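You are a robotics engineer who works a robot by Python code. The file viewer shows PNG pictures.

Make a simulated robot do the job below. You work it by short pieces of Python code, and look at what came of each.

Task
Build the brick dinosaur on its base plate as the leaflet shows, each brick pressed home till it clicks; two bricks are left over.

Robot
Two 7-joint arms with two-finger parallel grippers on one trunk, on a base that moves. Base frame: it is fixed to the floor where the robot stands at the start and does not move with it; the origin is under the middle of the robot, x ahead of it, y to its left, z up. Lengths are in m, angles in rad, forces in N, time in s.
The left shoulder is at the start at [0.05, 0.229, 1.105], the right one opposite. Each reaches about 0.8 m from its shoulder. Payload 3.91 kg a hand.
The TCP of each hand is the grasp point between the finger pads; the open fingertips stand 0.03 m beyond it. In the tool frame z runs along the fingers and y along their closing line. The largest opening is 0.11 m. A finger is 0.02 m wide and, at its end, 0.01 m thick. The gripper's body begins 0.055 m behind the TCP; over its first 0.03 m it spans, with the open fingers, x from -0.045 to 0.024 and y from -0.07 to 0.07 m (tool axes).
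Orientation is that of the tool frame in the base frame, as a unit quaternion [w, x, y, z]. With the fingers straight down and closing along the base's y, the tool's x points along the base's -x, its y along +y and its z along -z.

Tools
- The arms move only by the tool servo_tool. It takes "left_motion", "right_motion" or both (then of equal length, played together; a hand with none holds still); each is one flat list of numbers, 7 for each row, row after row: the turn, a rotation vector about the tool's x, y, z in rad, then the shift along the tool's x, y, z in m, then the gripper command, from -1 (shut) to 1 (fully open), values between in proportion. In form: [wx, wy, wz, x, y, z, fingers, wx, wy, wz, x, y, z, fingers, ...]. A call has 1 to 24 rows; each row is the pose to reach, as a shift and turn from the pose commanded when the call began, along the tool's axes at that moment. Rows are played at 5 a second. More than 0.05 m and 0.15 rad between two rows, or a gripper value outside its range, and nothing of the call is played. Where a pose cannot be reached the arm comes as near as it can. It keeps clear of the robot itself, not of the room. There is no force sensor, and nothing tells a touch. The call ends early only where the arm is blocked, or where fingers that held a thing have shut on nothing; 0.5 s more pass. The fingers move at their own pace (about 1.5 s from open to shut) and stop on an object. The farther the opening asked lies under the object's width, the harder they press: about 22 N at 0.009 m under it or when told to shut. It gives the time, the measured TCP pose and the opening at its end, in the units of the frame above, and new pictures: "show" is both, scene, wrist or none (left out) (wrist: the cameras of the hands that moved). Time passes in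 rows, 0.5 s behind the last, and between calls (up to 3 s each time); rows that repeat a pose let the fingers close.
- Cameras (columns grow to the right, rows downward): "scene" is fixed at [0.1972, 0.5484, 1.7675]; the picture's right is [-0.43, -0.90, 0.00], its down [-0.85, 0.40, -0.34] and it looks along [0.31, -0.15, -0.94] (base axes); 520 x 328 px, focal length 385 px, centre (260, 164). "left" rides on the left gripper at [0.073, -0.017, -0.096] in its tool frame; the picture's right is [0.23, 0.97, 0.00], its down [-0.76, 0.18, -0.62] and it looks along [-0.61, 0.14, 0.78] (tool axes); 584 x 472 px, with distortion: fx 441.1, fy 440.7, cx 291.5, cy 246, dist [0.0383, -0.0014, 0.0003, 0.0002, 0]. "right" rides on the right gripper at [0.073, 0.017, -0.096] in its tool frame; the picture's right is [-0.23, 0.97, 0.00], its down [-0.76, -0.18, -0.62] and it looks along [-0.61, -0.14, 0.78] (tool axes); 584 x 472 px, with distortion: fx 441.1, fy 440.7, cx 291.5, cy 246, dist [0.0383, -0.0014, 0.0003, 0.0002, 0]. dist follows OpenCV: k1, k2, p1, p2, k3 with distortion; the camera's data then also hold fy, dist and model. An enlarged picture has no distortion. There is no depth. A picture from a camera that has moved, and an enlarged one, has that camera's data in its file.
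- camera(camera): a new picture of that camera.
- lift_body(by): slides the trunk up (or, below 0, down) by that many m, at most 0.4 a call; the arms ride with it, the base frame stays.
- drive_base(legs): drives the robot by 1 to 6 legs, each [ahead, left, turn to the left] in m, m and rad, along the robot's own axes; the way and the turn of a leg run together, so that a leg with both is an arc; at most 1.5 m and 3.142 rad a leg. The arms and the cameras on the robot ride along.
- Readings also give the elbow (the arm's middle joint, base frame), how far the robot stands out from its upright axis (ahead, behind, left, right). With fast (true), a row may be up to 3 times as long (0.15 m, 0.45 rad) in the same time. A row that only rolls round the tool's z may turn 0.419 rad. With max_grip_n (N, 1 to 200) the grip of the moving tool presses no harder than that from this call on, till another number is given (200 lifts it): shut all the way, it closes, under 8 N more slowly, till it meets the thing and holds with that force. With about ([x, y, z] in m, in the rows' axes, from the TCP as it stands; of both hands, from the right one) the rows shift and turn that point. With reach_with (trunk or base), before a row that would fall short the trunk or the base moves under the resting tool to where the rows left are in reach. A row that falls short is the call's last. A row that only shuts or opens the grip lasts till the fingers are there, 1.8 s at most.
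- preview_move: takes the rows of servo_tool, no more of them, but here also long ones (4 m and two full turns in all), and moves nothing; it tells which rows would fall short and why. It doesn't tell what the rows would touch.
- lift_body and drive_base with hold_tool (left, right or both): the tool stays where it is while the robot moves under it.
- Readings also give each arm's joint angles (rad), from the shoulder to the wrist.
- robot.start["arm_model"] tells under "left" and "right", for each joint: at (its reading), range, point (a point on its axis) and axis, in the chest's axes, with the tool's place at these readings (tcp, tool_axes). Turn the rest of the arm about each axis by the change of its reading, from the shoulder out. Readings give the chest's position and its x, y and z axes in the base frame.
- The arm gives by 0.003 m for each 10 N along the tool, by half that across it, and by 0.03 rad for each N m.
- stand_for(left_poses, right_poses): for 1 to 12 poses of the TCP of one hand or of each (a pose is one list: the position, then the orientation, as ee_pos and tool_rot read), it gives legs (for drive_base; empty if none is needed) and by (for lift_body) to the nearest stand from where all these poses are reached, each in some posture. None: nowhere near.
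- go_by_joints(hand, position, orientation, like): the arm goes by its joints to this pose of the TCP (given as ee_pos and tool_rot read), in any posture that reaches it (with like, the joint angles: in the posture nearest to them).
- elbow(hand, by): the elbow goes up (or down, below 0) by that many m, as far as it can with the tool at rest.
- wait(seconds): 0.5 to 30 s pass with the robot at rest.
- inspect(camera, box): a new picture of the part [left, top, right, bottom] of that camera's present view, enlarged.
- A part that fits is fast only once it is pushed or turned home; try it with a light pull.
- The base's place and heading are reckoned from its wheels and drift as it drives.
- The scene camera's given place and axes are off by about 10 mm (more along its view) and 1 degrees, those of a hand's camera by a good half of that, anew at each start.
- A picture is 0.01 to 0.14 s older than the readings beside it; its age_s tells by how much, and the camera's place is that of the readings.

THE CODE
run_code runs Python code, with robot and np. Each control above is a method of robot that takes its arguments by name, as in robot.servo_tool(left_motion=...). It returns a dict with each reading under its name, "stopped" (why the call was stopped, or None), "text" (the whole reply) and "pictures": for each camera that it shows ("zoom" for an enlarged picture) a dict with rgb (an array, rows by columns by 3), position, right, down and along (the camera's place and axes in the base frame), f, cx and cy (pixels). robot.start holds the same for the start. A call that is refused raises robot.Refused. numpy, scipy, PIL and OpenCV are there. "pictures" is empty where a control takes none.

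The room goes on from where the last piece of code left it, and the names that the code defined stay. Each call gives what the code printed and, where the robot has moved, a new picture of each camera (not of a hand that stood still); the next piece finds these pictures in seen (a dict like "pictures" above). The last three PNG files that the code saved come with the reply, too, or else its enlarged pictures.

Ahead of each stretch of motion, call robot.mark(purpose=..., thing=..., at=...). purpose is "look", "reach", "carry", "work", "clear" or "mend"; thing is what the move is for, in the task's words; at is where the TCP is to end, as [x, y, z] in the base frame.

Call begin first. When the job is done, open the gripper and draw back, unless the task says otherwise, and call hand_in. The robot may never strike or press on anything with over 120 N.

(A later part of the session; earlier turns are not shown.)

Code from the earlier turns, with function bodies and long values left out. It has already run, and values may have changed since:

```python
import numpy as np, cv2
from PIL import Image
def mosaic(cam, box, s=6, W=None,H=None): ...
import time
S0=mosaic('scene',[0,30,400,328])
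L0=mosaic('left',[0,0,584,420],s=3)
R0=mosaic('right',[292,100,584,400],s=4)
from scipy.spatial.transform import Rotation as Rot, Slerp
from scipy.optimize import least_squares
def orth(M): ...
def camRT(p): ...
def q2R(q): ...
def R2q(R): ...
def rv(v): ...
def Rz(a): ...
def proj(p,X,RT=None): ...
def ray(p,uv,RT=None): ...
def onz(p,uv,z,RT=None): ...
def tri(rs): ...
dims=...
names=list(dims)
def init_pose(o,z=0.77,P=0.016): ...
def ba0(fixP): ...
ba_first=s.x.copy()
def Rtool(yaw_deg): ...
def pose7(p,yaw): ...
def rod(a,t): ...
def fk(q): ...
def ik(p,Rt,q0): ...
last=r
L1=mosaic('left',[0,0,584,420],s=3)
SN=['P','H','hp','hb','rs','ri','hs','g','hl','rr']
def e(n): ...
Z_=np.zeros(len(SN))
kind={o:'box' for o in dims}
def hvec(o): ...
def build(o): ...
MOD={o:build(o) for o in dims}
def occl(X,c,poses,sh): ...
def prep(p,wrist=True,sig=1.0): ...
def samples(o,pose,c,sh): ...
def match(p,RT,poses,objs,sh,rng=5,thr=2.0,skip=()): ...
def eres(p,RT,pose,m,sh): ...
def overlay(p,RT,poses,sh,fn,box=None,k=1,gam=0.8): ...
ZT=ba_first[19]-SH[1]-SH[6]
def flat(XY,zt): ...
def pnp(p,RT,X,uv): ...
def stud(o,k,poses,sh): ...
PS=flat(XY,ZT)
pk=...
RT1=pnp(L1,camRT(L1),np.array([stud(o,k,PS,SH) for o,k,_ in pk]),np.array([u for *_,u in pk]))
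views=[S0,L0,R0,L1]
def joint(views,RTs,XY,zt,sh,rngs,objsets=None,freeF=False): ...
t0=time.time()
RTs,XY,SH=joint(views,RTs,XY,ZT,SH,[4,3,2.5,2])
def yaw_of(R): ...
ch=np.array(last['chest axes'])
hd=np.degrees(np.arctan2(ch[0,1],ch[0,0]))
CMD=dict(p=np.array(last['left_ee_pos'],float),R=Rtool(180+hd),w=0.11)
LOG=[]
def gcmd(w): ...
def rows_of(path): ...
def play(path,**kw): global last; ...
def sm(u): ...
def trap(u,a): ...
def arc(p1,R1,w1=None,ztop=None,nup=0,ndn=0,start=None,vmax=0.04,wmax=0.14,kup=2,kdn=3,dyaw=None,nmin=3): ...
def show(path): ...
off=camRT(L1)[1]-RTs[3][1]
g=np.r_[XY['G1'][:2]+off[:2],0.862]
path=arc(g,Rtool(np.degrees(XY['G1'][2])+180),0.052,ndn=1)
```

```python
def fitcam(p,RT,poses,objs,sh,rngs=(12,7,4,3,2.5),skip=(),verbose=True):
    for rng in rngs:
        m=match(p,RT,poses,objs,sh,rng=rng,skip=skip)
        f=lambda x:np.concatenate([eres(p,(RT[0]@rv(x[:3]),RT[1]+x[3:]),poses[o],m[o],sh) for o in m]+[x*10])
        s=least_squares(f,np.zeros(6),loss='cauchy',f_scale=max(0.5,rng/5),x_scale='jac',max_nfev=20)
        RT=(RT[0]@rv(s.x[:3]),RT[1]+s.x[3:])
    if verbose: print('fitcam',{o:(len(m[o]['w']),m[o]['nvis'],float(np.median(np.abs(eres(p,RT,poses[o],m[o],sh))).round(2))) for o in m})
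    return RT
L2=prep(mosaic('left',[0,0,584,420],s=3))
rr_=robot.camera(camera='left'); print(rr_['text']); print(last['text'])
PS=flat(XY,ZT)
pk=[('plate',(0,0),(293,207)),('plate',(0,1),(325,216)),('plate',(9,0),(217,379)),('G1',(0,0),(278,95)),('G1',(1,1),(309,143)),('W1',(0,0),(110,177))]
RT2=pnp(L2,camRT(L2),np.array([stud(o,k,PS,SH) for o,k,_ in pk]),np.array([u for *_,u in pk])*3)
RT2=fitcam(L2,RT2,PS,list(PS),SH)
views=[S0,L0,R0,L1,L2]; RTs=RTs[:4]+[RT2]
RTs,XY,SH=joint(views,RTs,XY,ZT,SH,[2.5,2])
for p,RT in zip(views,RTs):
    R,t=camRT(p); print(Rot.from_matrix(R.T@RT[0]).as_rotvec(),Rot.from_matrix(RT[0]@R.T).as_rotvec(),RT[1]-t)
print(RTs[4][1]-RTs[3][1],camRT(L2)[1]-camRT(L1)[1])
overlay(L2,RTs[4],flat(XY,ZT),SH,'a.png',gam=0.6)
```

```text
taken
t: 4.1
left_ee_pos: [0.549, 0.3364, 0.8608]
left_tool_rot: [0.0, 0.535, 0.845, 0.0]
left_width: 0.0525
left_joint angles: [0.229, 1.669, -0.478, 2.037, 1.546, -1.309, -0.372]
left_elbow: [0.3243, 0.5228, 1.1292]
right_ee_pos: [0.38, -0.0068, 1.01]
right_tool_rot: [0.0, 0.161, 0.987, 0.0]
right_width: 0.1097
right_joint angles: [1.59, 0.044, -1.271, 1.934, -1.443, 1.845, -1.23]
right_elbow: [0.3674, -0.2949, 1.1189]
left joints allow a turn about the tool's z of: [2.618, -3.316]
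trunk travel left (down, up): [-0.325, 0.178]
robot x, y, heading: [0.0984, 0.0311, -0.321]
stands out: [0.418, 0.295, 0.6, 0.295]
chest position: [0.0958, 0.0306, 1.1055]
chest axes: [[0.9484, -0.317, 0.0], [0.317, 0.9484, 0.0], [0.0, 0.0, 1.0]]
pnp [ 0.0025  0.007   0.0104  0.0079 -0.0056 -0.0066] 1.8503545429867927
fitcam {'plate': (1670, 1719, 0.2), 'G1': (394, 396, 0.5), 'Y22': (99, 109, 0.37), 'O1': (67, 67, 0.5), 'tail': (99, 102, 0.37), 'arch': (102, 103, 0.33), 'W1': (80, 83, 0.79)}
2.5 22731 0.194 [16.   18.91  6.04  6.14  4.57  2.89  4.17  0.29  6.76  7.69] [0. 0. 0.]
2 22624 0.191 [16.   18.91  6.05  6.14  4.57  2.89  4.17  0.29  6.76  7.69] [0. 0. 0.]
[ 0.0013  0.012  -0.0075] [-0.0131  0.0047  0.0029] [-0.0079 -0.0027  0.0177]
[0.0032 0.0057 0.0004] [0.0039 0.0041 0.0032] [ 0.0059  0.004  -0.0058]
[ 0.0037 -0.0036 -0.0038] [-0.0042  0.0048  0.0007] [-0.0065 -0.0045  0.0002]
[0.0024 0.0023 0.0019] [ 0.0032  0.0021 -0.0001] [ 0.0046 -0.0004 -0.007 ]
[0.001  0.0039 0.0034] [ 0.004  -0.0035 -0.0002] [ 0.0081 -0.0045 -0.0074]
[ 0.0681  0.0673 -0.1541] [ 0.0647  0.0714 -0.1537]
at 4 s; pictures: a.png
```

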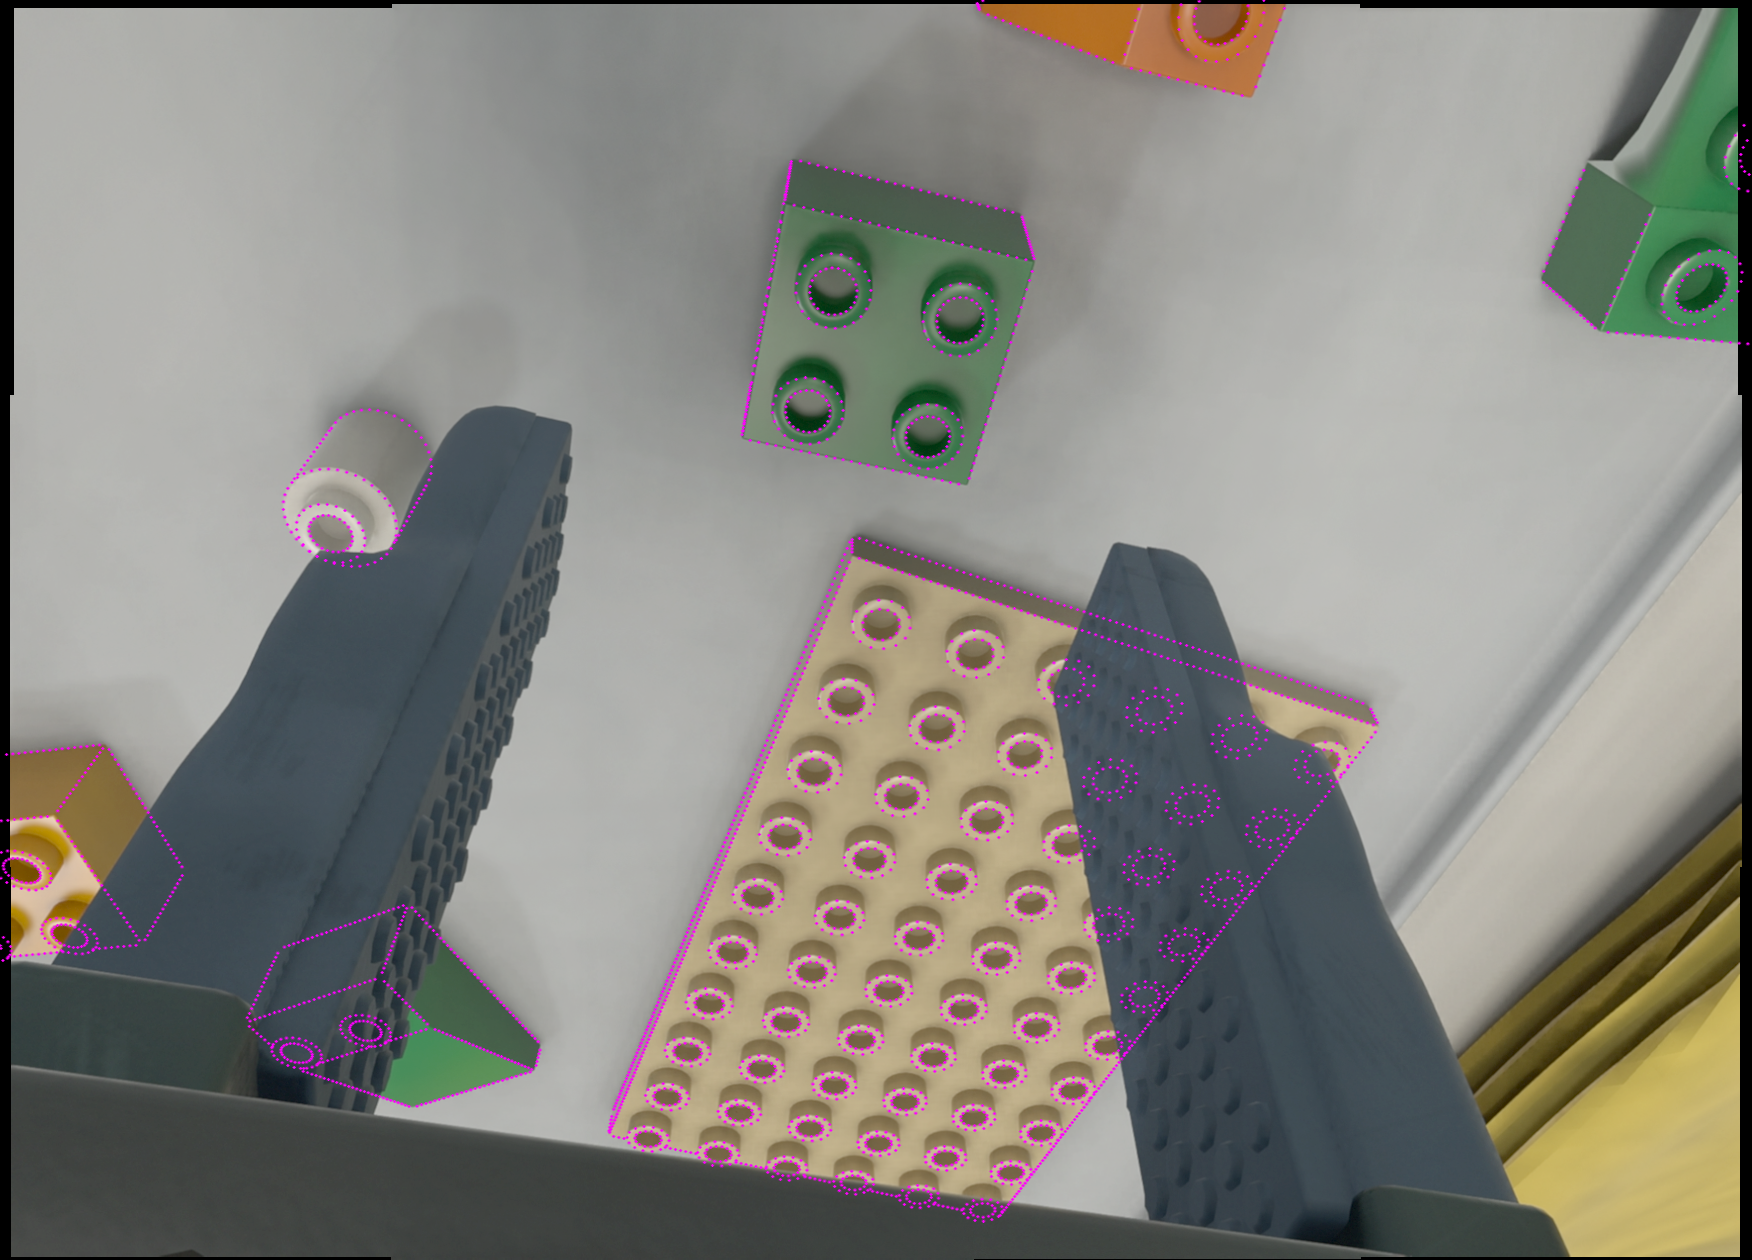

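```python
def crop(p,c,r=50,k=4,gam=0.55):
    im=p['rgb'][c[1]-r:c[1]+r,c[0]-r:c[0]+r]; im=cv2.resize((255*(im/255.)**gam).astype(np.uint8),None,fx=k,fy=k,interpolation=cv2.INTER_CUBIC)
    cv2.circle(im,(r*k+k//2,r*k+k//2),2,(255,0,0),-1); return im
Image.fromarray(np.vstack([np.hstack([crop(L1,(213,344)),crop(L1,(1410,605)),crop(L2,(536,414)),crop(L2,(1148,548))]),np.hstack([crop(L1,(262,535)),crop(L1,(1298,742)),crop(L2,(560,570)),crop(L2,(1053,690))])])).save('a.png')
# nominal mount
ms=[];ts=[]
for p,r in ((L0,robot.start),(L2,last)):
    R,t=camRT(p); Rt=q2R(r['left_tool_rot']); ms.append(Rt.T@R); ts.append(Rt.T@(t-r['left_ee_pos'])); print(ms[-1],ts[-1])
RM0=orth(sum(ms)); TM0=np.mean(ts,0)
RM=RM0@rv([0.002,0.004,0.002])
def ffit(obs):
    def res(x):
        return np.concatenate([proj(p,[x[0],x[1]+sg*(w/2+x[3]),x[2]],(rv([x[4],0,x[5]])@RM,TM0))-uv for p,w,sg,uv in obs]+[x[4:]*20])
    s=least_squares(res,[0,0,.03,0,0,0]); print(s.x*1000,s.fun.round(1))
ffit([(L1,.11,-1,(213,344)),(L1,.11,1,(1410,605)),(L2,.0523,-1,(536,414)),(L2,.0523,1,(1148,548))])
ffit([(L1,.11,-1,(253,353)),(L1,.11,1,(1376,598)),(L2,.0523,-1,(572,424)),(L2,.0523,1,(1114,541))])
ffit([(L1,.11,-1,(262,535)),(L1,.11,1,(1298,742)),(L2,.0523,1,(1053,690))])
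for r in (robot.start,last):
    a,R,_=fk(np.array(r['left_joint angles'])); C=orth(np.array(r['chest axes']).T); print(C@a+r['chest position'],r['left_ee_pos'],(C@R)[:,2])
```

```text
[[ 0.2269 -0.7621 -0.6064]
 [ 0.9739  0.1787  0.1399]
 [ 0.0018 -0.6223  0.7828]] [ 0.0718 -0.0173 -0.0959]
[[ 0.2262 -0.7623 -0.6065]
 [ 0.9741  0.1782  0.1393]
 [ 0.0018 -0.6223  0.7828]] [ 0.0728 -0.0174 -0.0971]
[13.3564 -4.7916 19.3645  4.2617 -0.4609 -9.6064] [ 0.  -0.2 -0.   0.  -0.1  0.3  0.  -0.1 -0.  -0.2]
[ 13.0163  -4.256   19.8625   0.9159  -4.4272 -11.2348] [-0.1  0.6 -0.   0.2  0.2 -0.9 -0.   0.1 -0.1 -0.2]
[-6.1287 -5.7424 19.6279  0.8255  4.4002 -6.5123] [ 0.1 -0.4  0.3 -1.4 -0.4  1.8  0.1 -0.1]
[0.3039 0.4024 1.0154] [0.3036, 0.4032, 1.0147] [ 0.001  0.001 -1.   ]
[0.5493 0.3373 0.8614] [0.549, 0.3364, 0.8608] [-0.002   0.0014 -1.    ]
at 4 s; pictures: a.png
```

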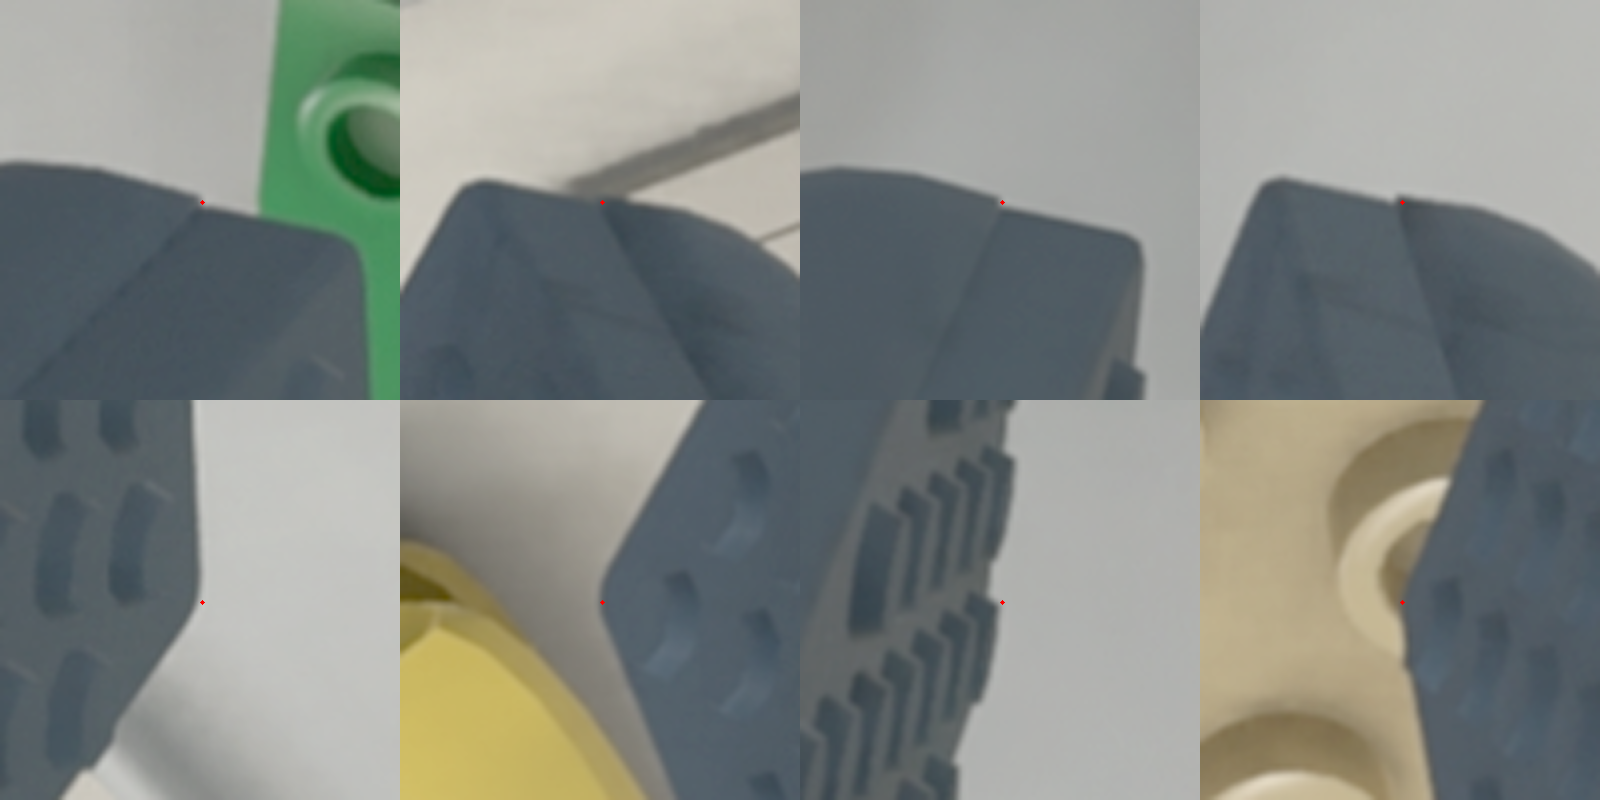

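```python
RM=rv([0,0,-0.0096])@RM0@rv([0.002,0.004,0.002]); TM=TM0-np.array([0.0035,-0.0048,0.0195-0.03])
def tool_from_cam(RT): R=RT[0]@RM.T; return R,RT[1]-R@TM
def cam_from_tool(R,p): return R@RM,p+R@TM
R2_,p2_=tool_from_cam(RTs[4])
psi=np.radians(yaw_of(CMD['R'])-yaw_of(R2_)); d=CMD['p']-Rz(psi)@p2_
print(psi,d)
RTs=[(Rz(psi)@R,Rz(psi)@t+d) for R,t in RTs]
XY={o:np.r_[(Rz(psi)@np.r_[c[:2],0]+d)[:2],c[2]+psi] for o,c in XY.items()}; ZT=ZT+d[2]
PS=flat(XY,ZT)
for i in (1,3,4):
    R,p=tool_from_cam(RTs[i]); print(p,yaw_of(R),R[:,2])
print('ZT',ZT, 180+hd)
for o,c in XY.items(): print(o,c[:2],np.degrees(c[2]).round(2))
```

```text
0.01256063721970419 [ 0.0021 -0.0006 -0.0026]
[0.3035 0.4051 1.0161] -179.67777610728305 [ 0.0008  0.0021 -1.    ]
[0.5095 0.3183 1.0161] 161.6714603198269 [ 0.0019  0.0013 -1.    ]
[0.5483 0.3392 0.862 ] 115.40345387865528 [ 0.0012 -0.0003 -1.    ]
ZT 0.7646044740375216 161.54330979960653
plate [0.6415 0.2525] -71.53
G1 [0.5508 0.3448] -63.93
G2 [0.3554 0.5171] -62.69
G3 [0.2604 0.5914] -73.66
Y22 [0.4949 0.1747] -43.85
O1 [0.5434 0.4021] 26.74
O2 [0.4374 0.5113] -57.51
RS [0.4378 0.2316] 109.81
tail [0.5685 0.1692] 153.02
arch [0.6062 0.453 ] -55.7
G23 [0.4942 0.4952] -65.09
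Y23 [0.3457 0.6153] -67.03
RP [0.4677 0.5983] -104.79
W1 [0.5071 0.2785] 0.72
W2 [0.3524 0.4725] 0.72
at 4 s; pictures: none, as the robot has not moved
```

```python
TIP=0.03
def grasp_pose(o,flip=180,h=0.008,du=0):
    c=XY[o]; return np.r_[c[:2],ZT+h+TIP]+Rz(c[2])@[du,0,0],Rtool(np.degrees(c[2])+flip)
p,R=grasp_pose('G1')
path=arc(p,R,ndn=2); path.append((p,R,0.0)); show(path)
r=play(path)
```

```text
[0.5489 0.3405 0.8563] 115.6 0.052
[0.5503 0.3436 0.8415] 115.9 0.052
[0.5508 0.3448 0.8231] 116.1 0.052
[0.5508 0.3448 0.8083] 116.1 0.052
[0.5508 0.3448 0.8026] 116.1 0.052
[0.5508 0.3448 0.8026] 116.1 0.0
t 6.1 stopped None cmd [0.5508 0.3448 0.8026] meas-cmd mm [-0.2 -1.3 -1. ] rot mrad [ 3.  1. -6.] w 0.0307 q [0.166, 1.566, -0.541, 1.965, 1.415, -1.229, -0.375] chest [0.0958, 0.0306, 1.1055]
at 6 s; pictures: scene, left
```

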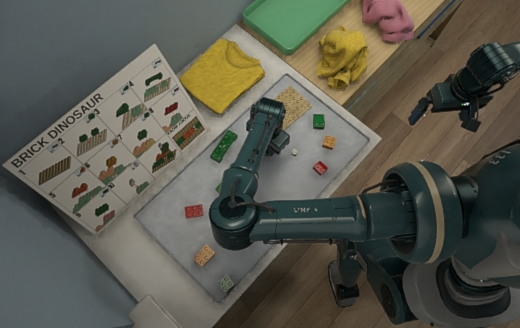

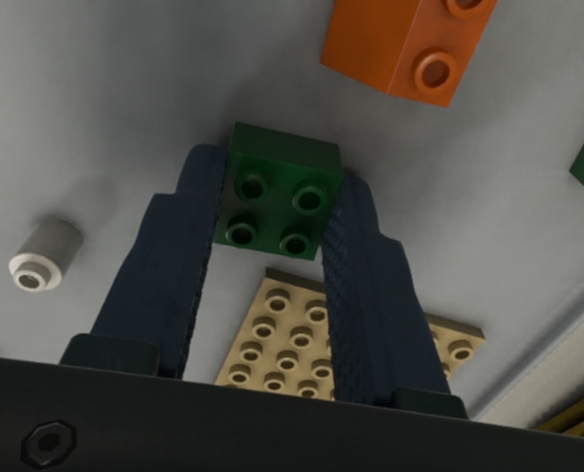

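```python
def prep(p,wrist=True,sig=1.0):
    im=p['rgb'].astype(np.float32); p['sm']=cv2.GaussianBlur(im,(0,0),sig)
    b=cv2.GaussianBlur(im,(0,0),2.5)
    m=((b[...,2]>b[...,1]-3)&(b.max(2)<75)&(b[...,0]<b[...,2]+3))
    m=cv2.morphologyEx(m.astype(np.uint8),cv2.MORPH_OPEN,np.ones((15,15),np.uint8))|(p['rgb'].max(2)==0)
    p['mask']=cv2.dilate(m,np.ones((15,15),np.uint8))>0
    return p
def fitobj(p,RT,poses,o,sh,rngs=(14,8,5,3,2.5),skip=(),planar=False,verbose=True,tiltw=10):
    poses=dict(poses)
    for rng in rngs:
        mm=match(p,RT,poses,[o],sh,rng=rng,thr=1.2,skip=skip)
        if o not in mm: print('not seen',o); return poses[o]
        m=mm[o]; R,t=poses[o]; W=np.array([tiltw,tiltw,10,10,10,10.])
        if planar: W[[0,1,5]]=1e7
        if kind[o]=='round': W[2]=1e5
        s=least_squares(lambda x:np.r_[eres(p,RT,(R@rv(x[:3]*(W[:3]<1e4)),t+R@(x[3:]*(W[3:]<1e4))),m,sh),x*np.minimum(W,1e3)],np.zeros(6),loss='cauchy',f_scale=max(0.5,rng/5),x_scale=[1,1,1,.02,.02,.02],max_nfev=30)
        poses[o]=(R@rv(s.x[:3]*(W[:3]<1e4)),t+R@(s.x[3:]*(W[3:]<1e4)))
    if verbose: print('fitobj',o,len(m['w']),m['nvis'],np.median(np.abs(eres(p,RT,poses[o],m,sh)/m['w'])).round(2))
    return poses[o]
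def mul(a,b): return a[0]@b[0],a[0]@b[1]+a[1]
def inv(a): return a[0].T,-a[0].T@a[1]
def fmt(a): return 'mm %s mrad %s'%((a[1]*1000).round(2),(Rot.from_matrix(a[0]).as_rotvec()*1000).round(1))
def meas_tool():
    return q2R(last['left_tool_rot']),np.array(last['left_ee_pos'])+MOFF
MOFF=np.array([0,0.0015,0.001])
V=prep(mosaic('left',[0,0,584,420],s=3))
st={o:v for o,v in PS.items() if o!='G1'}
RT=fitcam(V,cam_from_tool(*meas_tool()),PS,list(st),SH,rngs=(16,12,7,4,3,2.5))
TL=tool_from_cam(RT); print('tool-cmd',fmt((TL[0]@CMD['R'].T,TL[1]-CMD['p'])))
B=fitobj(V,RT,PS,'G1',SH); print('moved',fmt(mul(inv(PS['G1']),B))); INH=mul(inv(TL),B); print('in hand',fmt((INH[0]@np.diag([-1,1,-1]),INH[1])))
overlay(V,RT,dict(PS,G1=B),SH,'a.png',gam=0.6,k=0.7)
```

```text
fitcam {'plate': (534, 538, 0.17), 'O1': (157, 160, 0.3), 'arch': (16, 16, 0.14), 'W1': (124, 125, 0.53)}
tool-cmd mm [-0.28  0.97  0.43] mrad [ 0.4 -1.4 -2.1]
fitobj G1 266 278 0.37
moved mm [-0.06  0.02 -0.05] mrad [-0.1  0.8  2.5]
in hand mm [-0.92 -0.21 38.49] mrad [ 1.5  1.1 -4.6]
at 6 s; pictures: a.png
```

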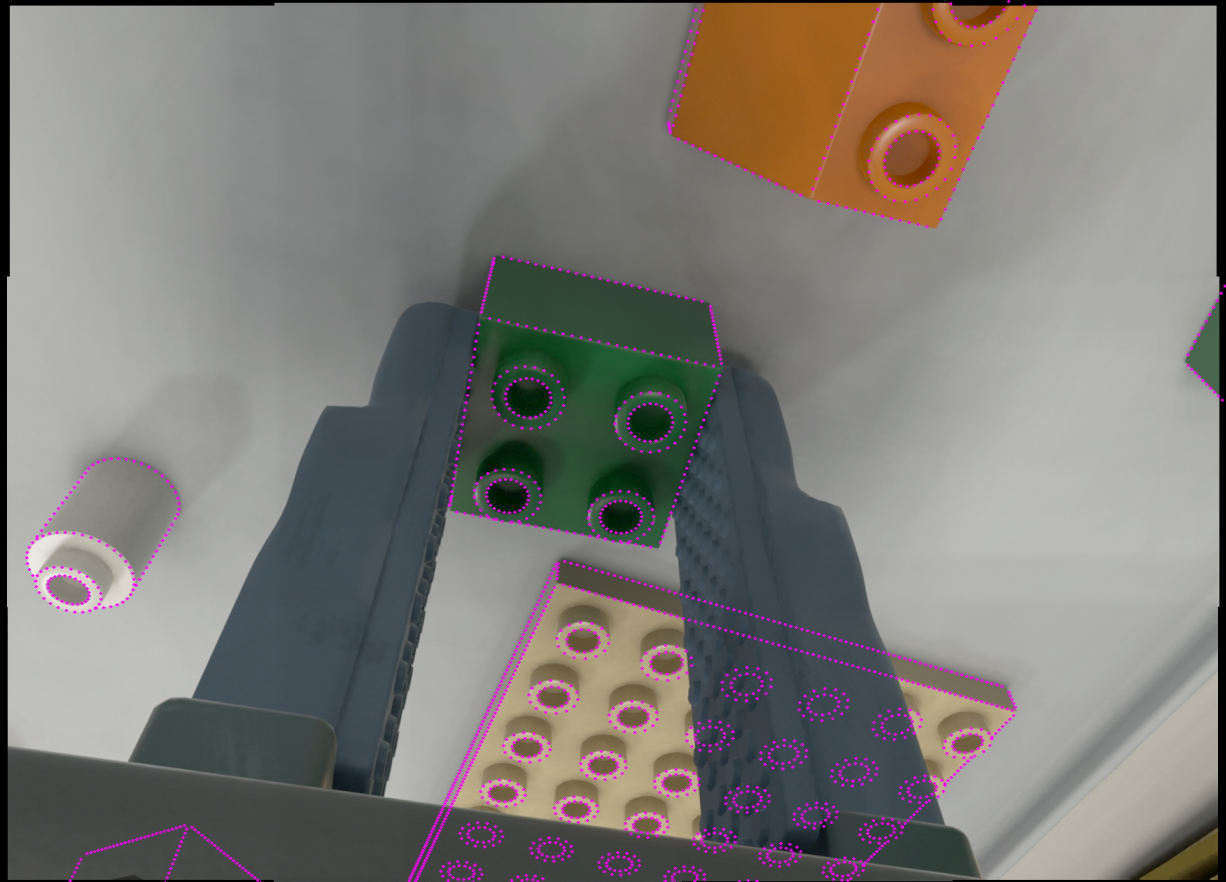

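```python
Hh_=0.0192; P_=0.016
SEAT={'G1':(3,0,0.0064),'G2':(-1,0,0.0064),'tail':(-3.5,0,0.0064),'arch':(1,0,0.0064+Hh_),'O1':(1,0,0.0064+2*Hh_),'O2':(-1,0,0.0064+2*Hh_),'Y22':(3,0,0.0064+2*Hh_),'G3':(3,0,0.0064+3*Hh_),'RP':(3.5,0,0.0064+4*Hh_),'G23':(3.5,0,0.0128+4*Hh_),'W1':(2.5,.5,0.0128+5*Hh_),'W2':(2.5,-.5,0.0128+5*Hh_)}
BUILT=[]
def seat(o): s=SEAT[o]; return mul(PS['plate'],(np.eye(3),np.array([s[0]*P_,s[1]*P_,s[2]])))
def tool_for(o,up):
    R,p=mul(seat(o),inv(INH)); return p+[0,0,up],R
def look(o,fn='a.png',box=(60,0,524,400),guess=None,skip=(),ref=None,ob=(300,100,1100,750),k=1.0,camguess=None):
    global V,RT,TL,B,INH,ERR
    V=prep(mosaic('left',list(box),s=3))
    T0=meas_tool() if camguess is None else camguess
    ps={n:v for n,v in PS.items()}; ps[o]=mul(T0,INH)
    refs=(['plate']+BUILT) if ref is None else ref
    RT=fitcam(V,cam_from_tool(*T0),ps,[n for n in refs if n!=o],SH,rngs=(14,10,7,4,3,2.5))
    TL=tool_from_cam(RT); print('tool-cmd',fmt((TL[0]@CMD['R'].T,TL[1]-CMD['p'])),' tool-meas',((TL[1]-last['left_ee_pos'])*1000).round(1))
    ps[o]=mul(TL,INH) if guess is None else guess
    B=fitobj(V,RT,ps,o,SH,skip=skip); INH=mul(inv(TL),B); print('in hand mm',(INH[1]*1000).round(2),'up',INH[0][:,2],'x',INH[0][:,0])
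    ERR=mul(inv(seat(o)),B); print('brick vs seat',fmt(ERR)); ps[o]=B
    overlay(V,RT,{n:ps[n] for n in set(refs+[o])},SH,fn,gam=0.6,box=list(ob) if ob else None,k=k)
p,R=tool_for('G1',0.009)
path=arc(p,R,ztop=p[2]+0.022,nup=1,ndn=1,kup=2,kdn=2); show(path)
robot.mark(purpose='carry',thing='green 2x2 brick (first leg)',at=[float(v) for v in tool_for('G1',0)[0]])
r=play(path)
look('G1',ob=None,k=0.8)
```

```text
[0.5508 0.3448 0.8121] 116.1 0.0
[0.5555 0.3387 0.831 ] 115.7 0.0
[0.5696 0.3205 0.8405] 114.7 0.0
[0.592  0.2916 0.8405] 113.0 0.0
[0.6155 0.2611 0.8405] 111.3 0.0
[0.6378 0.2322 0.8405] 109.6 0.0
[0.6519 0.214  0.835 ] 108.6 0.0
[0.6566 0.2079 0.824 ] 108.2 0.0
[0.6566 0.2079 0.8185] 108.2 0.0
t 8.4 stopped None cmd [0.6566 0.2079 0.8185] meas-cmd mm [ 0.4  0.  -2.2] rot mrad [0. 5. 0.] w 0.0307 q [0.726, 0.86, -0.654, 1.599, 1.058, -1.77, -0.49] chest [0.0958, 0.0306, 1.1055]
fitcam {'plate': (632, 657, 0.39)}
tool-cmd mm [ 0.19  1.86 -0.63] mrad [-0.2  1.4  2.9]  tool-meas [-0.2  1.8  1.6]
fitobj G1 288 303 0.42
in hand mm [-1.13 -0.14 38.69] up [ 0.0008  0.0007 -1.    ] x [-1.      0.0033 -0.0008]
brick vs seat mm [-1.5   0.79  8.17] mrad [-0.6 -1.7  1.6]
at 8 s; pictures: scene, left, a.png
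```

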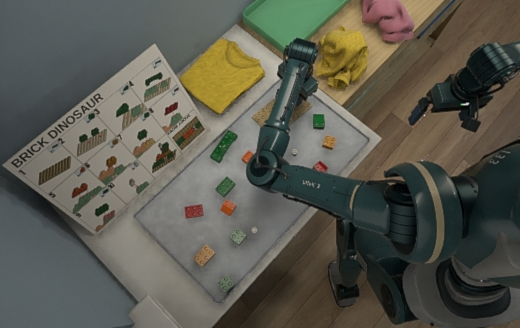

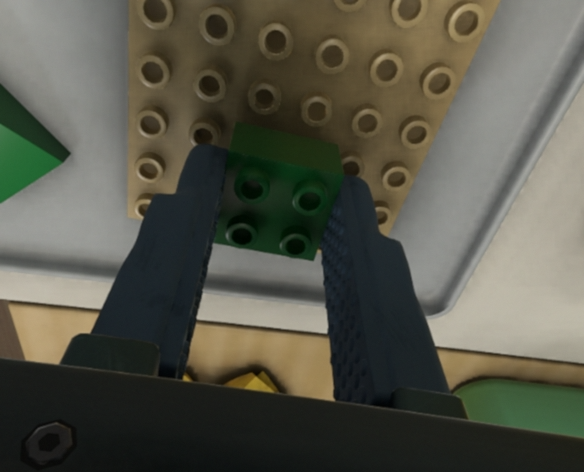

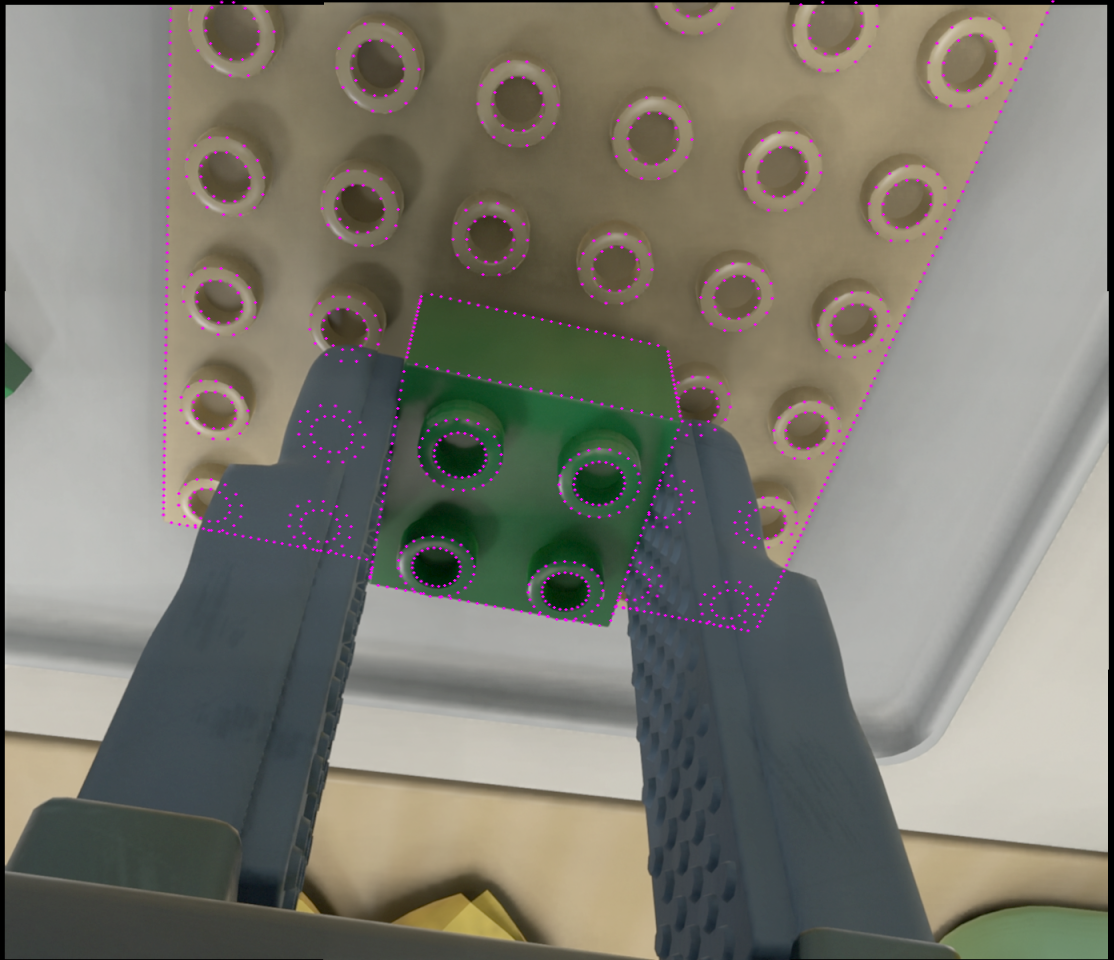

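```python
def corr_target(o,rot=(1,1,1)):
    # commanded pose that would put the held brick on its seat
    S=seat(o); w=Rot.from_matrix(S[0]@B[0].T).as_rotvec()*rot
    if kind[o]=='round': w=np.cross(B[0][:,2],[0,0,1])*rot
    dR=rv(w); pt=S[1]+dR@(TL[1]-B[1])
    return CMD['p']+pt-TL[1],dR@CMD['R']
ps_,Rs_=corr_target('G1')
path=[(ps_+[0,0,z],Rs_,0.0) for z in (0.007,0.0055,0.004,0.002,0.0)]
r=play(path)
look('G1')
```

```text
t 9.5 stopped None cmd [0.6563 0.2061 0.8103] meas-cmd mm [ 1.8 -0.4  0.6] rot mrad [-2.  5.  2.] w 0.0307 q [0.721, 0.855, -0.658, 1.593, 1.051, -1.759, -0.49] chest [0.0956, 0.0306, 1.1056]
fitcam {'plate': (628, 653, 0.37)}
tool-cmd mm [0.3  1.79 2.91] mrad [-1.3  1.3  4.3]  tool-meas [-1.5  2.2  2.3]
fitobj G1 292 304 0.47
in hand mm [-1.03 -0.21 38.56] up [ 0.0001  0.0021 -1.    ] x [-1.      0.0045 -0.0001]
brick vs seat mm [0.05 0.   3.67] mrad [-1.7 -0.3  2.6]
at 10 s; pictures: scene, left, a.png
```

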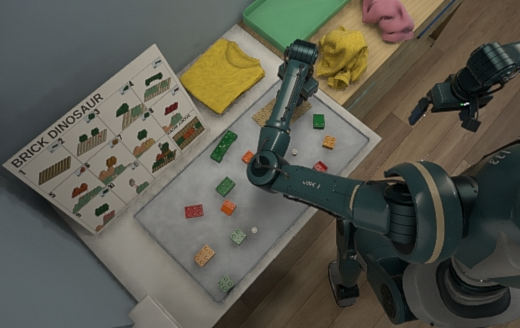

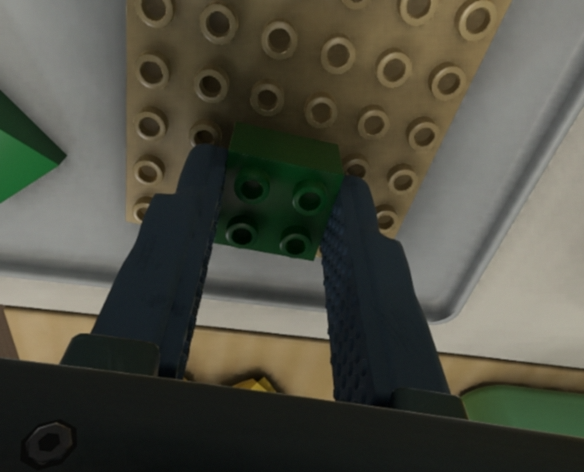

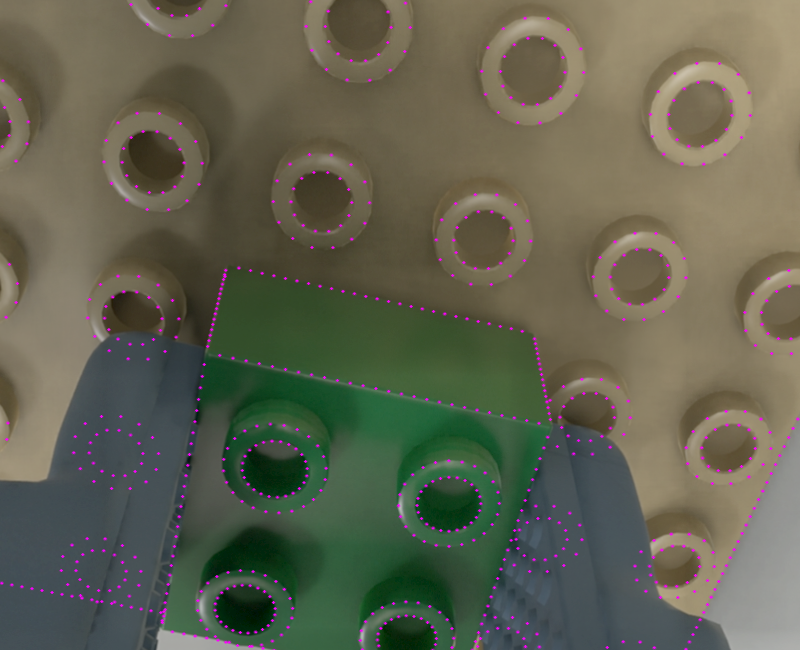

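```python
robot.mark(purpose='work',thing='green 2x2 brick (first leg), press home',at=[float(v) for v in ps_])
path=[(ps_+[0,0,z],Rs_,0.0) for z in (-0.002,-0.004,-0.006)]
r=play(path)
look('G1')
```

```text
t 10.4 stopped None cmd [0.6563 0.2061 0.8043] meas-cmd mm [ 0.5 -1.1  4.7] rot mrad [ 2. -1.  5.] w 0.0307 q [0.716, 0.852, -0.661, 1.59, 1.044, -1.751, -0.49] chest [0.0943, 0.0315, 1.1053]
fitcam {'plate': (392, 646, 0.46)}
tool-cmd mm [0.73 0.03 5.35] mrad [-1.8 -1.9  2.8]  tool-meas [0.2 1.2 0.7]
fitobj G1 293 302 0.44
in hand mm [-0.98 -0.26 38.49] up [-0.0005  0.004  -1.    ] x [-1.      0.0038  0.0005]
brick vs seat mm [ 1.85 -0.1   0.18] mrad [-0.6 -1.2  0.4]
at 10 s; pictures: scene, left, a.png
```

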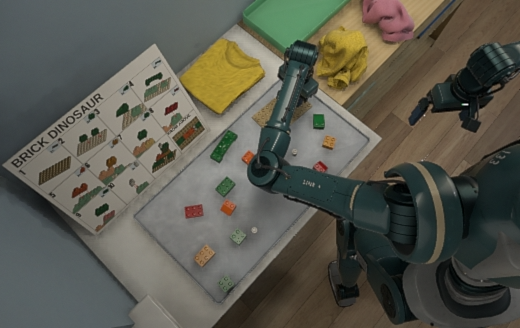

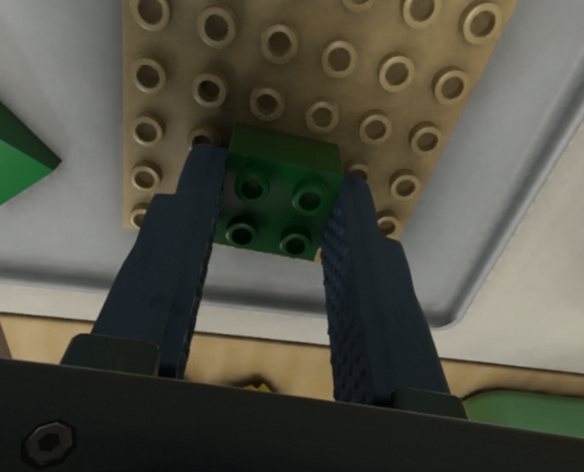

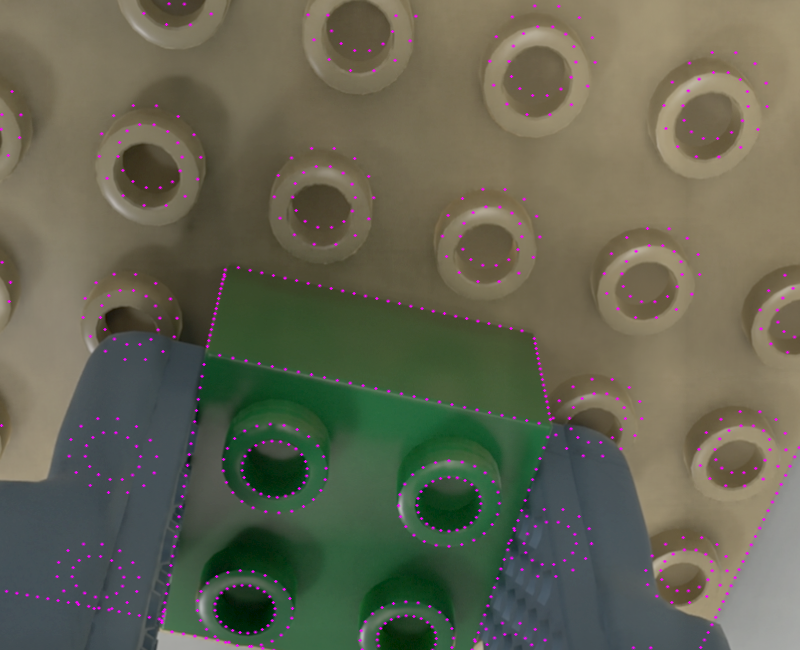

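```python
def score(p,RT,poses,objs,skip=()):
    m=match(p,RT,poses,objs,SH,rng=2.5,thr=1.5,skip=skip)
    if not m: return 0
    return sum((np.exp(-0.5*(eres(p,RT,poses[o],m[o],SH)/m[o]['w']/0.8)**2)*m[o]['w']).sum() for o in m)/sum(m[o]['nvis'] for o in m)
def fitcam_ms(V,T0,ps,refs,spread=0.002):
    best=None
    for dx,dy in [(0,0)]+[(a,b) for a in (-1,0,1) for b in (-1,0,1) if a or b]:
        try: RT=fitcam(V,cam_from_tool(T0[0],T0[1]+T0[0]@[dx*spread,dy*spread,0]),ps,refs,SH,rngs=(14,10,7,4,3),verbose=False)
        except Exception as ex: continue
        s=score(V,RT,ps,refs)
        if best is None or s>best[0]: best=(s,RT)
    print('cam score %.2f'%best[0],end=' ')
    return fitcam(V,best[1],ps,refs,SH,rngs=(3,2.5))
def fitobj_ms(V,RT,ps,o,skip=(),spread=0.0015,**kw):
    best=None; ps=dict(ps); R,t=ps[o]
    for d in [(0,0,0),(1,0,0),(-1,0,0),(0,0,1),(0,0,-1),(0,.7,0),(0,-.7,0)]:
        if kw.get('planar') and d[2]: continue
        ps[o]=(R,t+R@np.array(d)*spread); ps[o]=fitobj(V,RT,ps,o,SH,skip=skip,verbose=False,**kw); s=score(V,RT,ps,[o],skip)
        if best is None or s>best[0]: best=(s,ps[o])
    ps[o]=best[1]; print('obj score %.2f'%best[0],end=' ')
    return fitobj(V,RT,ps,o,SH,rngs=(3,2.5),skip=skip,**kw)
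def look(o,fn='a.png',box=(60,0,524,400),guess=None,skip=(),ref=None,ob=(300,100,1100,750),k=1.0,camguess=None,new=True,**kw):
    global V,RT,TL,B,INH,ERR
    if new: V=prep(mosaic('left',list(box),s=3))
    T0=(CMD['R'],np.array(last['left_ee_pos'])+MOFF) if camguess is None else camguess
    refs=[n for n in ((['plate']+BUILT) if ref is None else ref) if n!=o]
    ps={n:PS[n] for n in refs}; ps[o]=mul(T0,INH)
    RT=fitcam_ms(V,T0,ps,refs)
    TL=tool_from_cam(RT); print('tool-cmd',fmt((TL[0]@CMD['R'].T,TL[1]-CMD['p'])),' tool-meas',((TL[1]-last['left_ee_pos'])*1000).round(1))
    ps[o]=mul(TL,INH) if guess is None else guess
    B=fitobj_ms(V,RT,ps,o,skip=skip,**kw); INH=mul(inv(TL),B); print('in hand mm',(INH[1]*1000).round(2),'up',INH[0][:,2],'x',INH[0][:,0])
    ERR=mul(inv(seat(o)),B); print('brick vs seat',fmt(ERR)); ps[o]=B
    if fn: overlay(V,RT,ps,SH,fn,gam=0.6,box=list(ob) if ob else None,k=k)
look('G1',new=False)
print(last['text'])
```

```text
cam score 0.63 fitcam {'plate': (622, 654, 0.39)}
tool-cmd mm [0.2  1.69 5.35] mrad [ 0.1 -1.   4.2]  tool-meas [-0.3  2.8  0.7]
obj score 0.62 fitobj G1 292 302 0.43
in hand mm [-0.97 -0.27 38.49] up [-0.0005  0.0041 -1.    ] x [-1.      0.0037  0.0006]
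brick vs seat mm [ 0.02 -0.08  0.18] mrad [-1.1  0.9  1.7]
t: 10.4
left_ee_pos: [0.6568, 0.205, 0.809]
left_tool_rot: [0.0, 0.585, 0.811, 0.002]
left_width: 0.0307
left_joint angles: [0.716, 0.852, -0.661, 1.59, 1.044, -1.751, -0.49]
left_elbow: [0.4316, 0.3965, 0.9582]
right_ee_pos: [0.3794, -0.0068, 1.0101]
right_tool_rot: [0.0, 0.161, 0.987, 0.0]
right_width: 0.1097
right_joint angles: [1.588, 0.044, -1.271, 1.934, -1.443, 1.845, -1.23]
right_elbow: [0.3674, -0.2949, 1.1189]
left joints allow a turn about the tool's z of: [2.618, -3.665]
trunk travel left (down, up): [-0.325, 0.178]
robot x, y, heading: [0.0984, 0.0311, -0.321]
stands out: [0.537, 0.295, 0.527, 0.295]
chest position: [0.0943, 0.0315, 1.1053]
chest axes: [[0.9484, -0.317, 0.0008], [0.317, 0.9484, 0.0004], [-0.0009, -0.0001, 1.0]]
at 10 s; pictures: a.png
```

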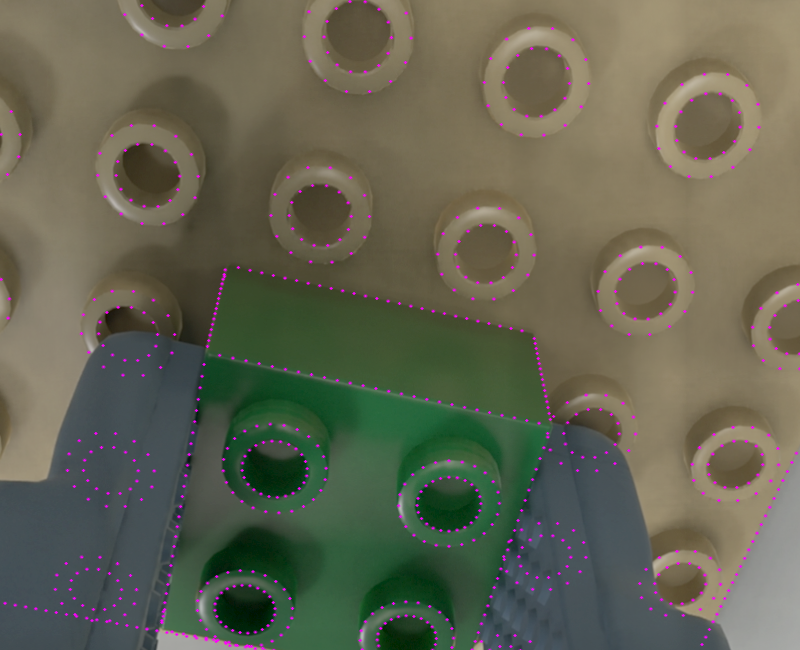

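```python
robot.mark(purpose='work',thing='green 2x2 brick (first leg), light pull',at=[float(v) for v in ps_+[0,0,.0015]])
r=play([(ps_+[0,0,z],Rs_,0.0) for z in (-0.002,0.0015)])
look('G1')
print('tail vs plate',fmt(mul(inv(PS['tail']),PS['tail'])))
```

```text
t 11.4 stopped None cmd [0.6563 0.2061 0.8118] meas-cmd mm [-0.3 -1.1 -1.2] rot mrad [-3.  3.  0.] w 0.0307 q [0.719, 0.853, -0.66, 1.595, 1.049, -1.759, -0.487] chest [0.0956, 0.0316, 1.1049]
cam score 0.63 fitcam {'plate': (623, 655, 0.37)}
tool-cmd mm [ 0.19  1.67 -2.19] mrad [ 0.7 -1.3  4.5]  tool-meas [ 0.5  2.8 -1. ]
obj score 0.61 fitobj G1 291 303 0.46
in hand mm [-0.96 -0.27 38.46] up [-0.0004  0.0043 -1.    ] x [-1.      0.0032  0.0004]
brick vs seat mm [ 0.01 -0.09  0.16] mrad [-0.8  1.3  1.5]
tail vs plate mm [0. 0. 0.] mrad [0. 0. 0.]
at 11 s; pictures: scene, a.png
```

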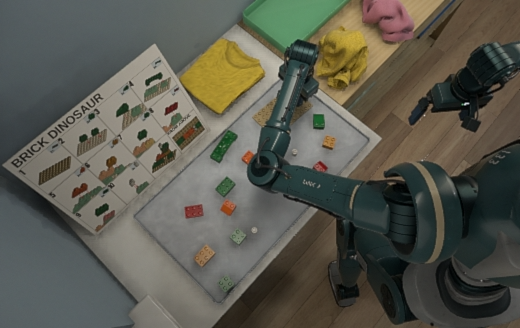

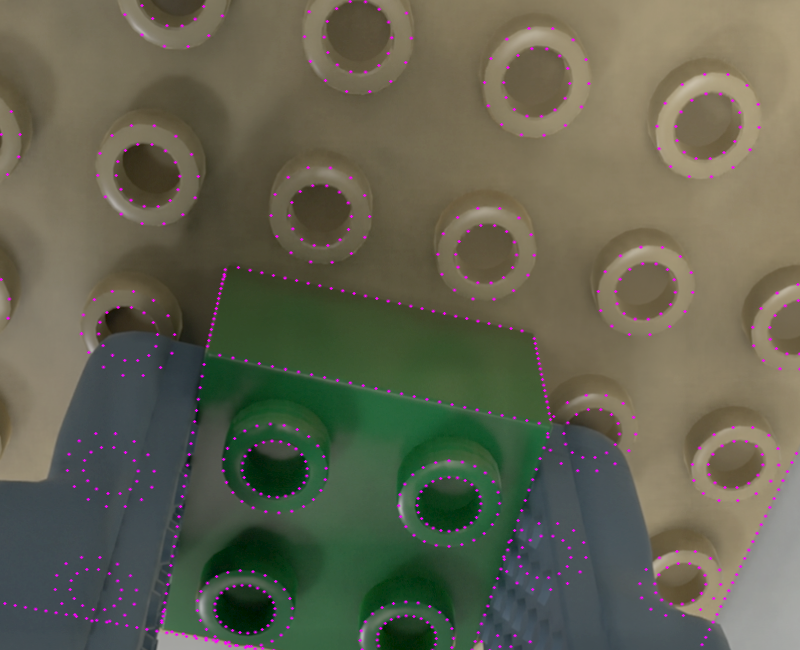

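```python
Vt=prep(mosaic('left',[0,70,194,227],s=3))
Bt=fitobj_ms(Vt,RT,PS,'tail',planar=True); print('tail apparent shift',fmt((Bt[0]@PS['tail'][0].T,Bt[1]-PS['tail'][1])))
NAME={'G1':'green 2x2 brick (first leg)','G2':'green 2x2 brick (second leg)','tail':'green slope brick (tail)','arch':'green arch brick (body)','O1':'orange slope brick (front spike)','O2':'orange slope brick (rear spike)','Y22':'yellow 2x2 brick (neck)','G3':'green 2x2 brick (neck)','RP':'red 2x3 plate (jaw)','G23':'green 2x3 brick (head)','W1':'white round brick (first eye)','W2':'white round brick (second eye)'}
fl=lambda v:[round(float(x),4) for x in v]
def release(o,w=0.052,up=0.035):
    robot.mark(purpose='clear',thing=NAME[o],at=fl(ps_+[0,0,up]))
    path=[(ps_,Rs_,0.0),(ps_,Rs_,w)]+[(ps_+[0,0,up*sm(u)],Rs_,w) for u in (1/3,2/3,1)]
    r=play(path); PS[o]=seat(o)
    if o not in BUILT: BUILT.append(o)
    return r
def check(path):
    r=robot.preview_move(left_motion=rows_of(path)); 
    if 'every row is in reach' not in r['text']: raise RuntimeError(r['text'])
def fetch(o,flip=180,h=0.008,du=0,w=0.052,ztop=None,shut=True,off=(0,-0.001,0),**kw):
    global INH
    p,R=grasp_pose(o,flip,h,du); INH=mul(inv((R,p)),PS[o]); p=p+off
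    path=arc(p,R,w,ztop=ztop if ztop else max(CMD['p'][2]+0.01,p[2]+0.05),**dict(dict(ndn=2,kdn=2),**kw))
    if shut: path.append((p,R,0.0))
    print(len(path),'rows'); check(path)
    robot.mark(purpose='reach',thing=NAME[o],at=fl(p)); return play(path)
r=release('G1')
if not r['stopped']: r=fetch('G2')
```

```text
obj score 0.97 fitobj tail 63 63 0.14
tail apparent shift mm [0.85 2.76 0.  ] mrad [ 0.  0. -1.]
t 13.2 stopped None cmd [0.6563 0.2061 0.8453] meas-cmd mm [ 1.   0.7 -0.5] rot mrad [-3.  3.  0.] w 0.0514 q [0.77, 0.866, -0.635, 1.627, 1.087, -1.836, -0.471] chest [0.0955, 0.0316, 1.1049]
17 rows
t 17.4 stopped None cmd [0.3554 0.5161 0.8026] meas-cmd mm [-0.  -0.9 -0.4] rot mrad [1. 2. 0.] w 0.0305 q [0.538, 2.234, -1.646, 2.112, 1.756, -0.487, -1.031] chest [0.0955, 0.0316, 1.1048]
at 17 s; pictures: scene, left, 162_zoom.png
```

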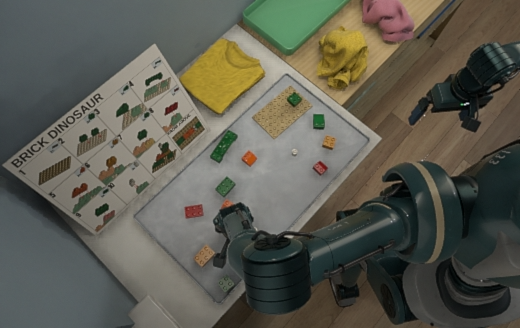

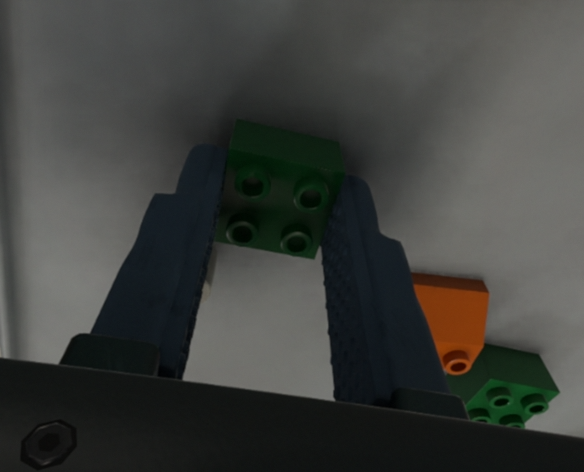

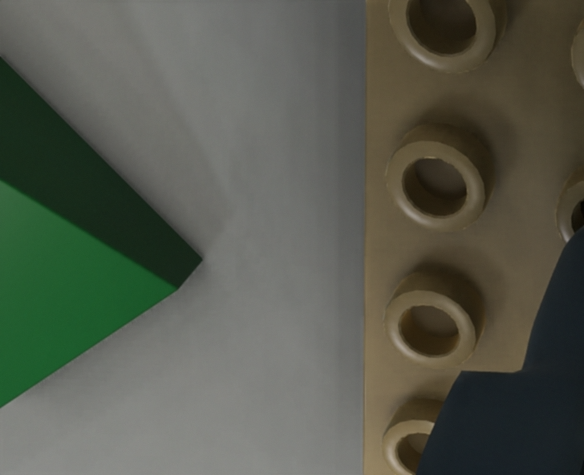

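```python
SRT=RTs[0]
def scene_plate(update=True,fn=None):
    global SV
    SV=prep(mosaic('scene',[243,82,243+86,82+60]))
    ob=['plate']+BUILT; ps={n:PS[n] for n in ob}; rel={n:mul(inv(PS['plate']),PS[n]) for n in ob}; P0=PS['plate']; Pn=P0
    for rng in (8,5,3,2,2):
        m=match(SV,SRT,ps,ob,SH,rng=rng)
        mk=lambda x:(Rz(x[2])@Pn[0],Pn[1]+[x[0],x[1],0])
        s=least_squares(lambda x:np.concatenate([eres(SV,SRT,mul(mk(x),rel[n]),m[n],SH) for n in m]),np.zeros(3),loss='cauchy',f_scale=max(.4,rng/5),x_scale='jac')
        Pn=mk(s.x); ps={n:mul(Pn,rel[n]) for n in ob}
    sco=score(SV,SRT,ps,ob); print('plate moved',fmt((Pn[0]@P0[0].T,Pn[1]-P0[1])),'score %.2f'%sco)
    if fn: overlay(SV,SRT,ps,SH,fn,k=2)
    if update and sco>0.6: PS.update(ps)
def inhand(o,box=(180,90,374,290),**kw):
    global INH,V
    V=prep(mosaic('left',list(box),s=3)); T0=(CMD['R'],CMD['p']); RT=cam_from_tool(*T0)
    Bh=fitobj_ms(V,RT,{o:mul(T0,INH)},o,**kw); INH=mul(inv(T0),Bh); print('in hand mm',(INH[1]*1000).round(2),'up',INH[0][:,2],'x',INH[0][:,0])
    overlay(V,RT,{o:Bh},SH,'h.png',gam=0.6)
scene_plate(fn='s.png'); inhand('G2')
```

```text
plate moved mm [ 0.21 -0.78  0.  ] mrad [0.  0.  3.7] score 0.92
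obj score 0.57 fitobj G2 253 268 0.31
in hand mm [ 0.21 -0.19 37.96] up [-0.0019  0.0014 -1.    ] x [-1.      0.001   0.0019]
at 17 s; pictures: s.png, h.png
```

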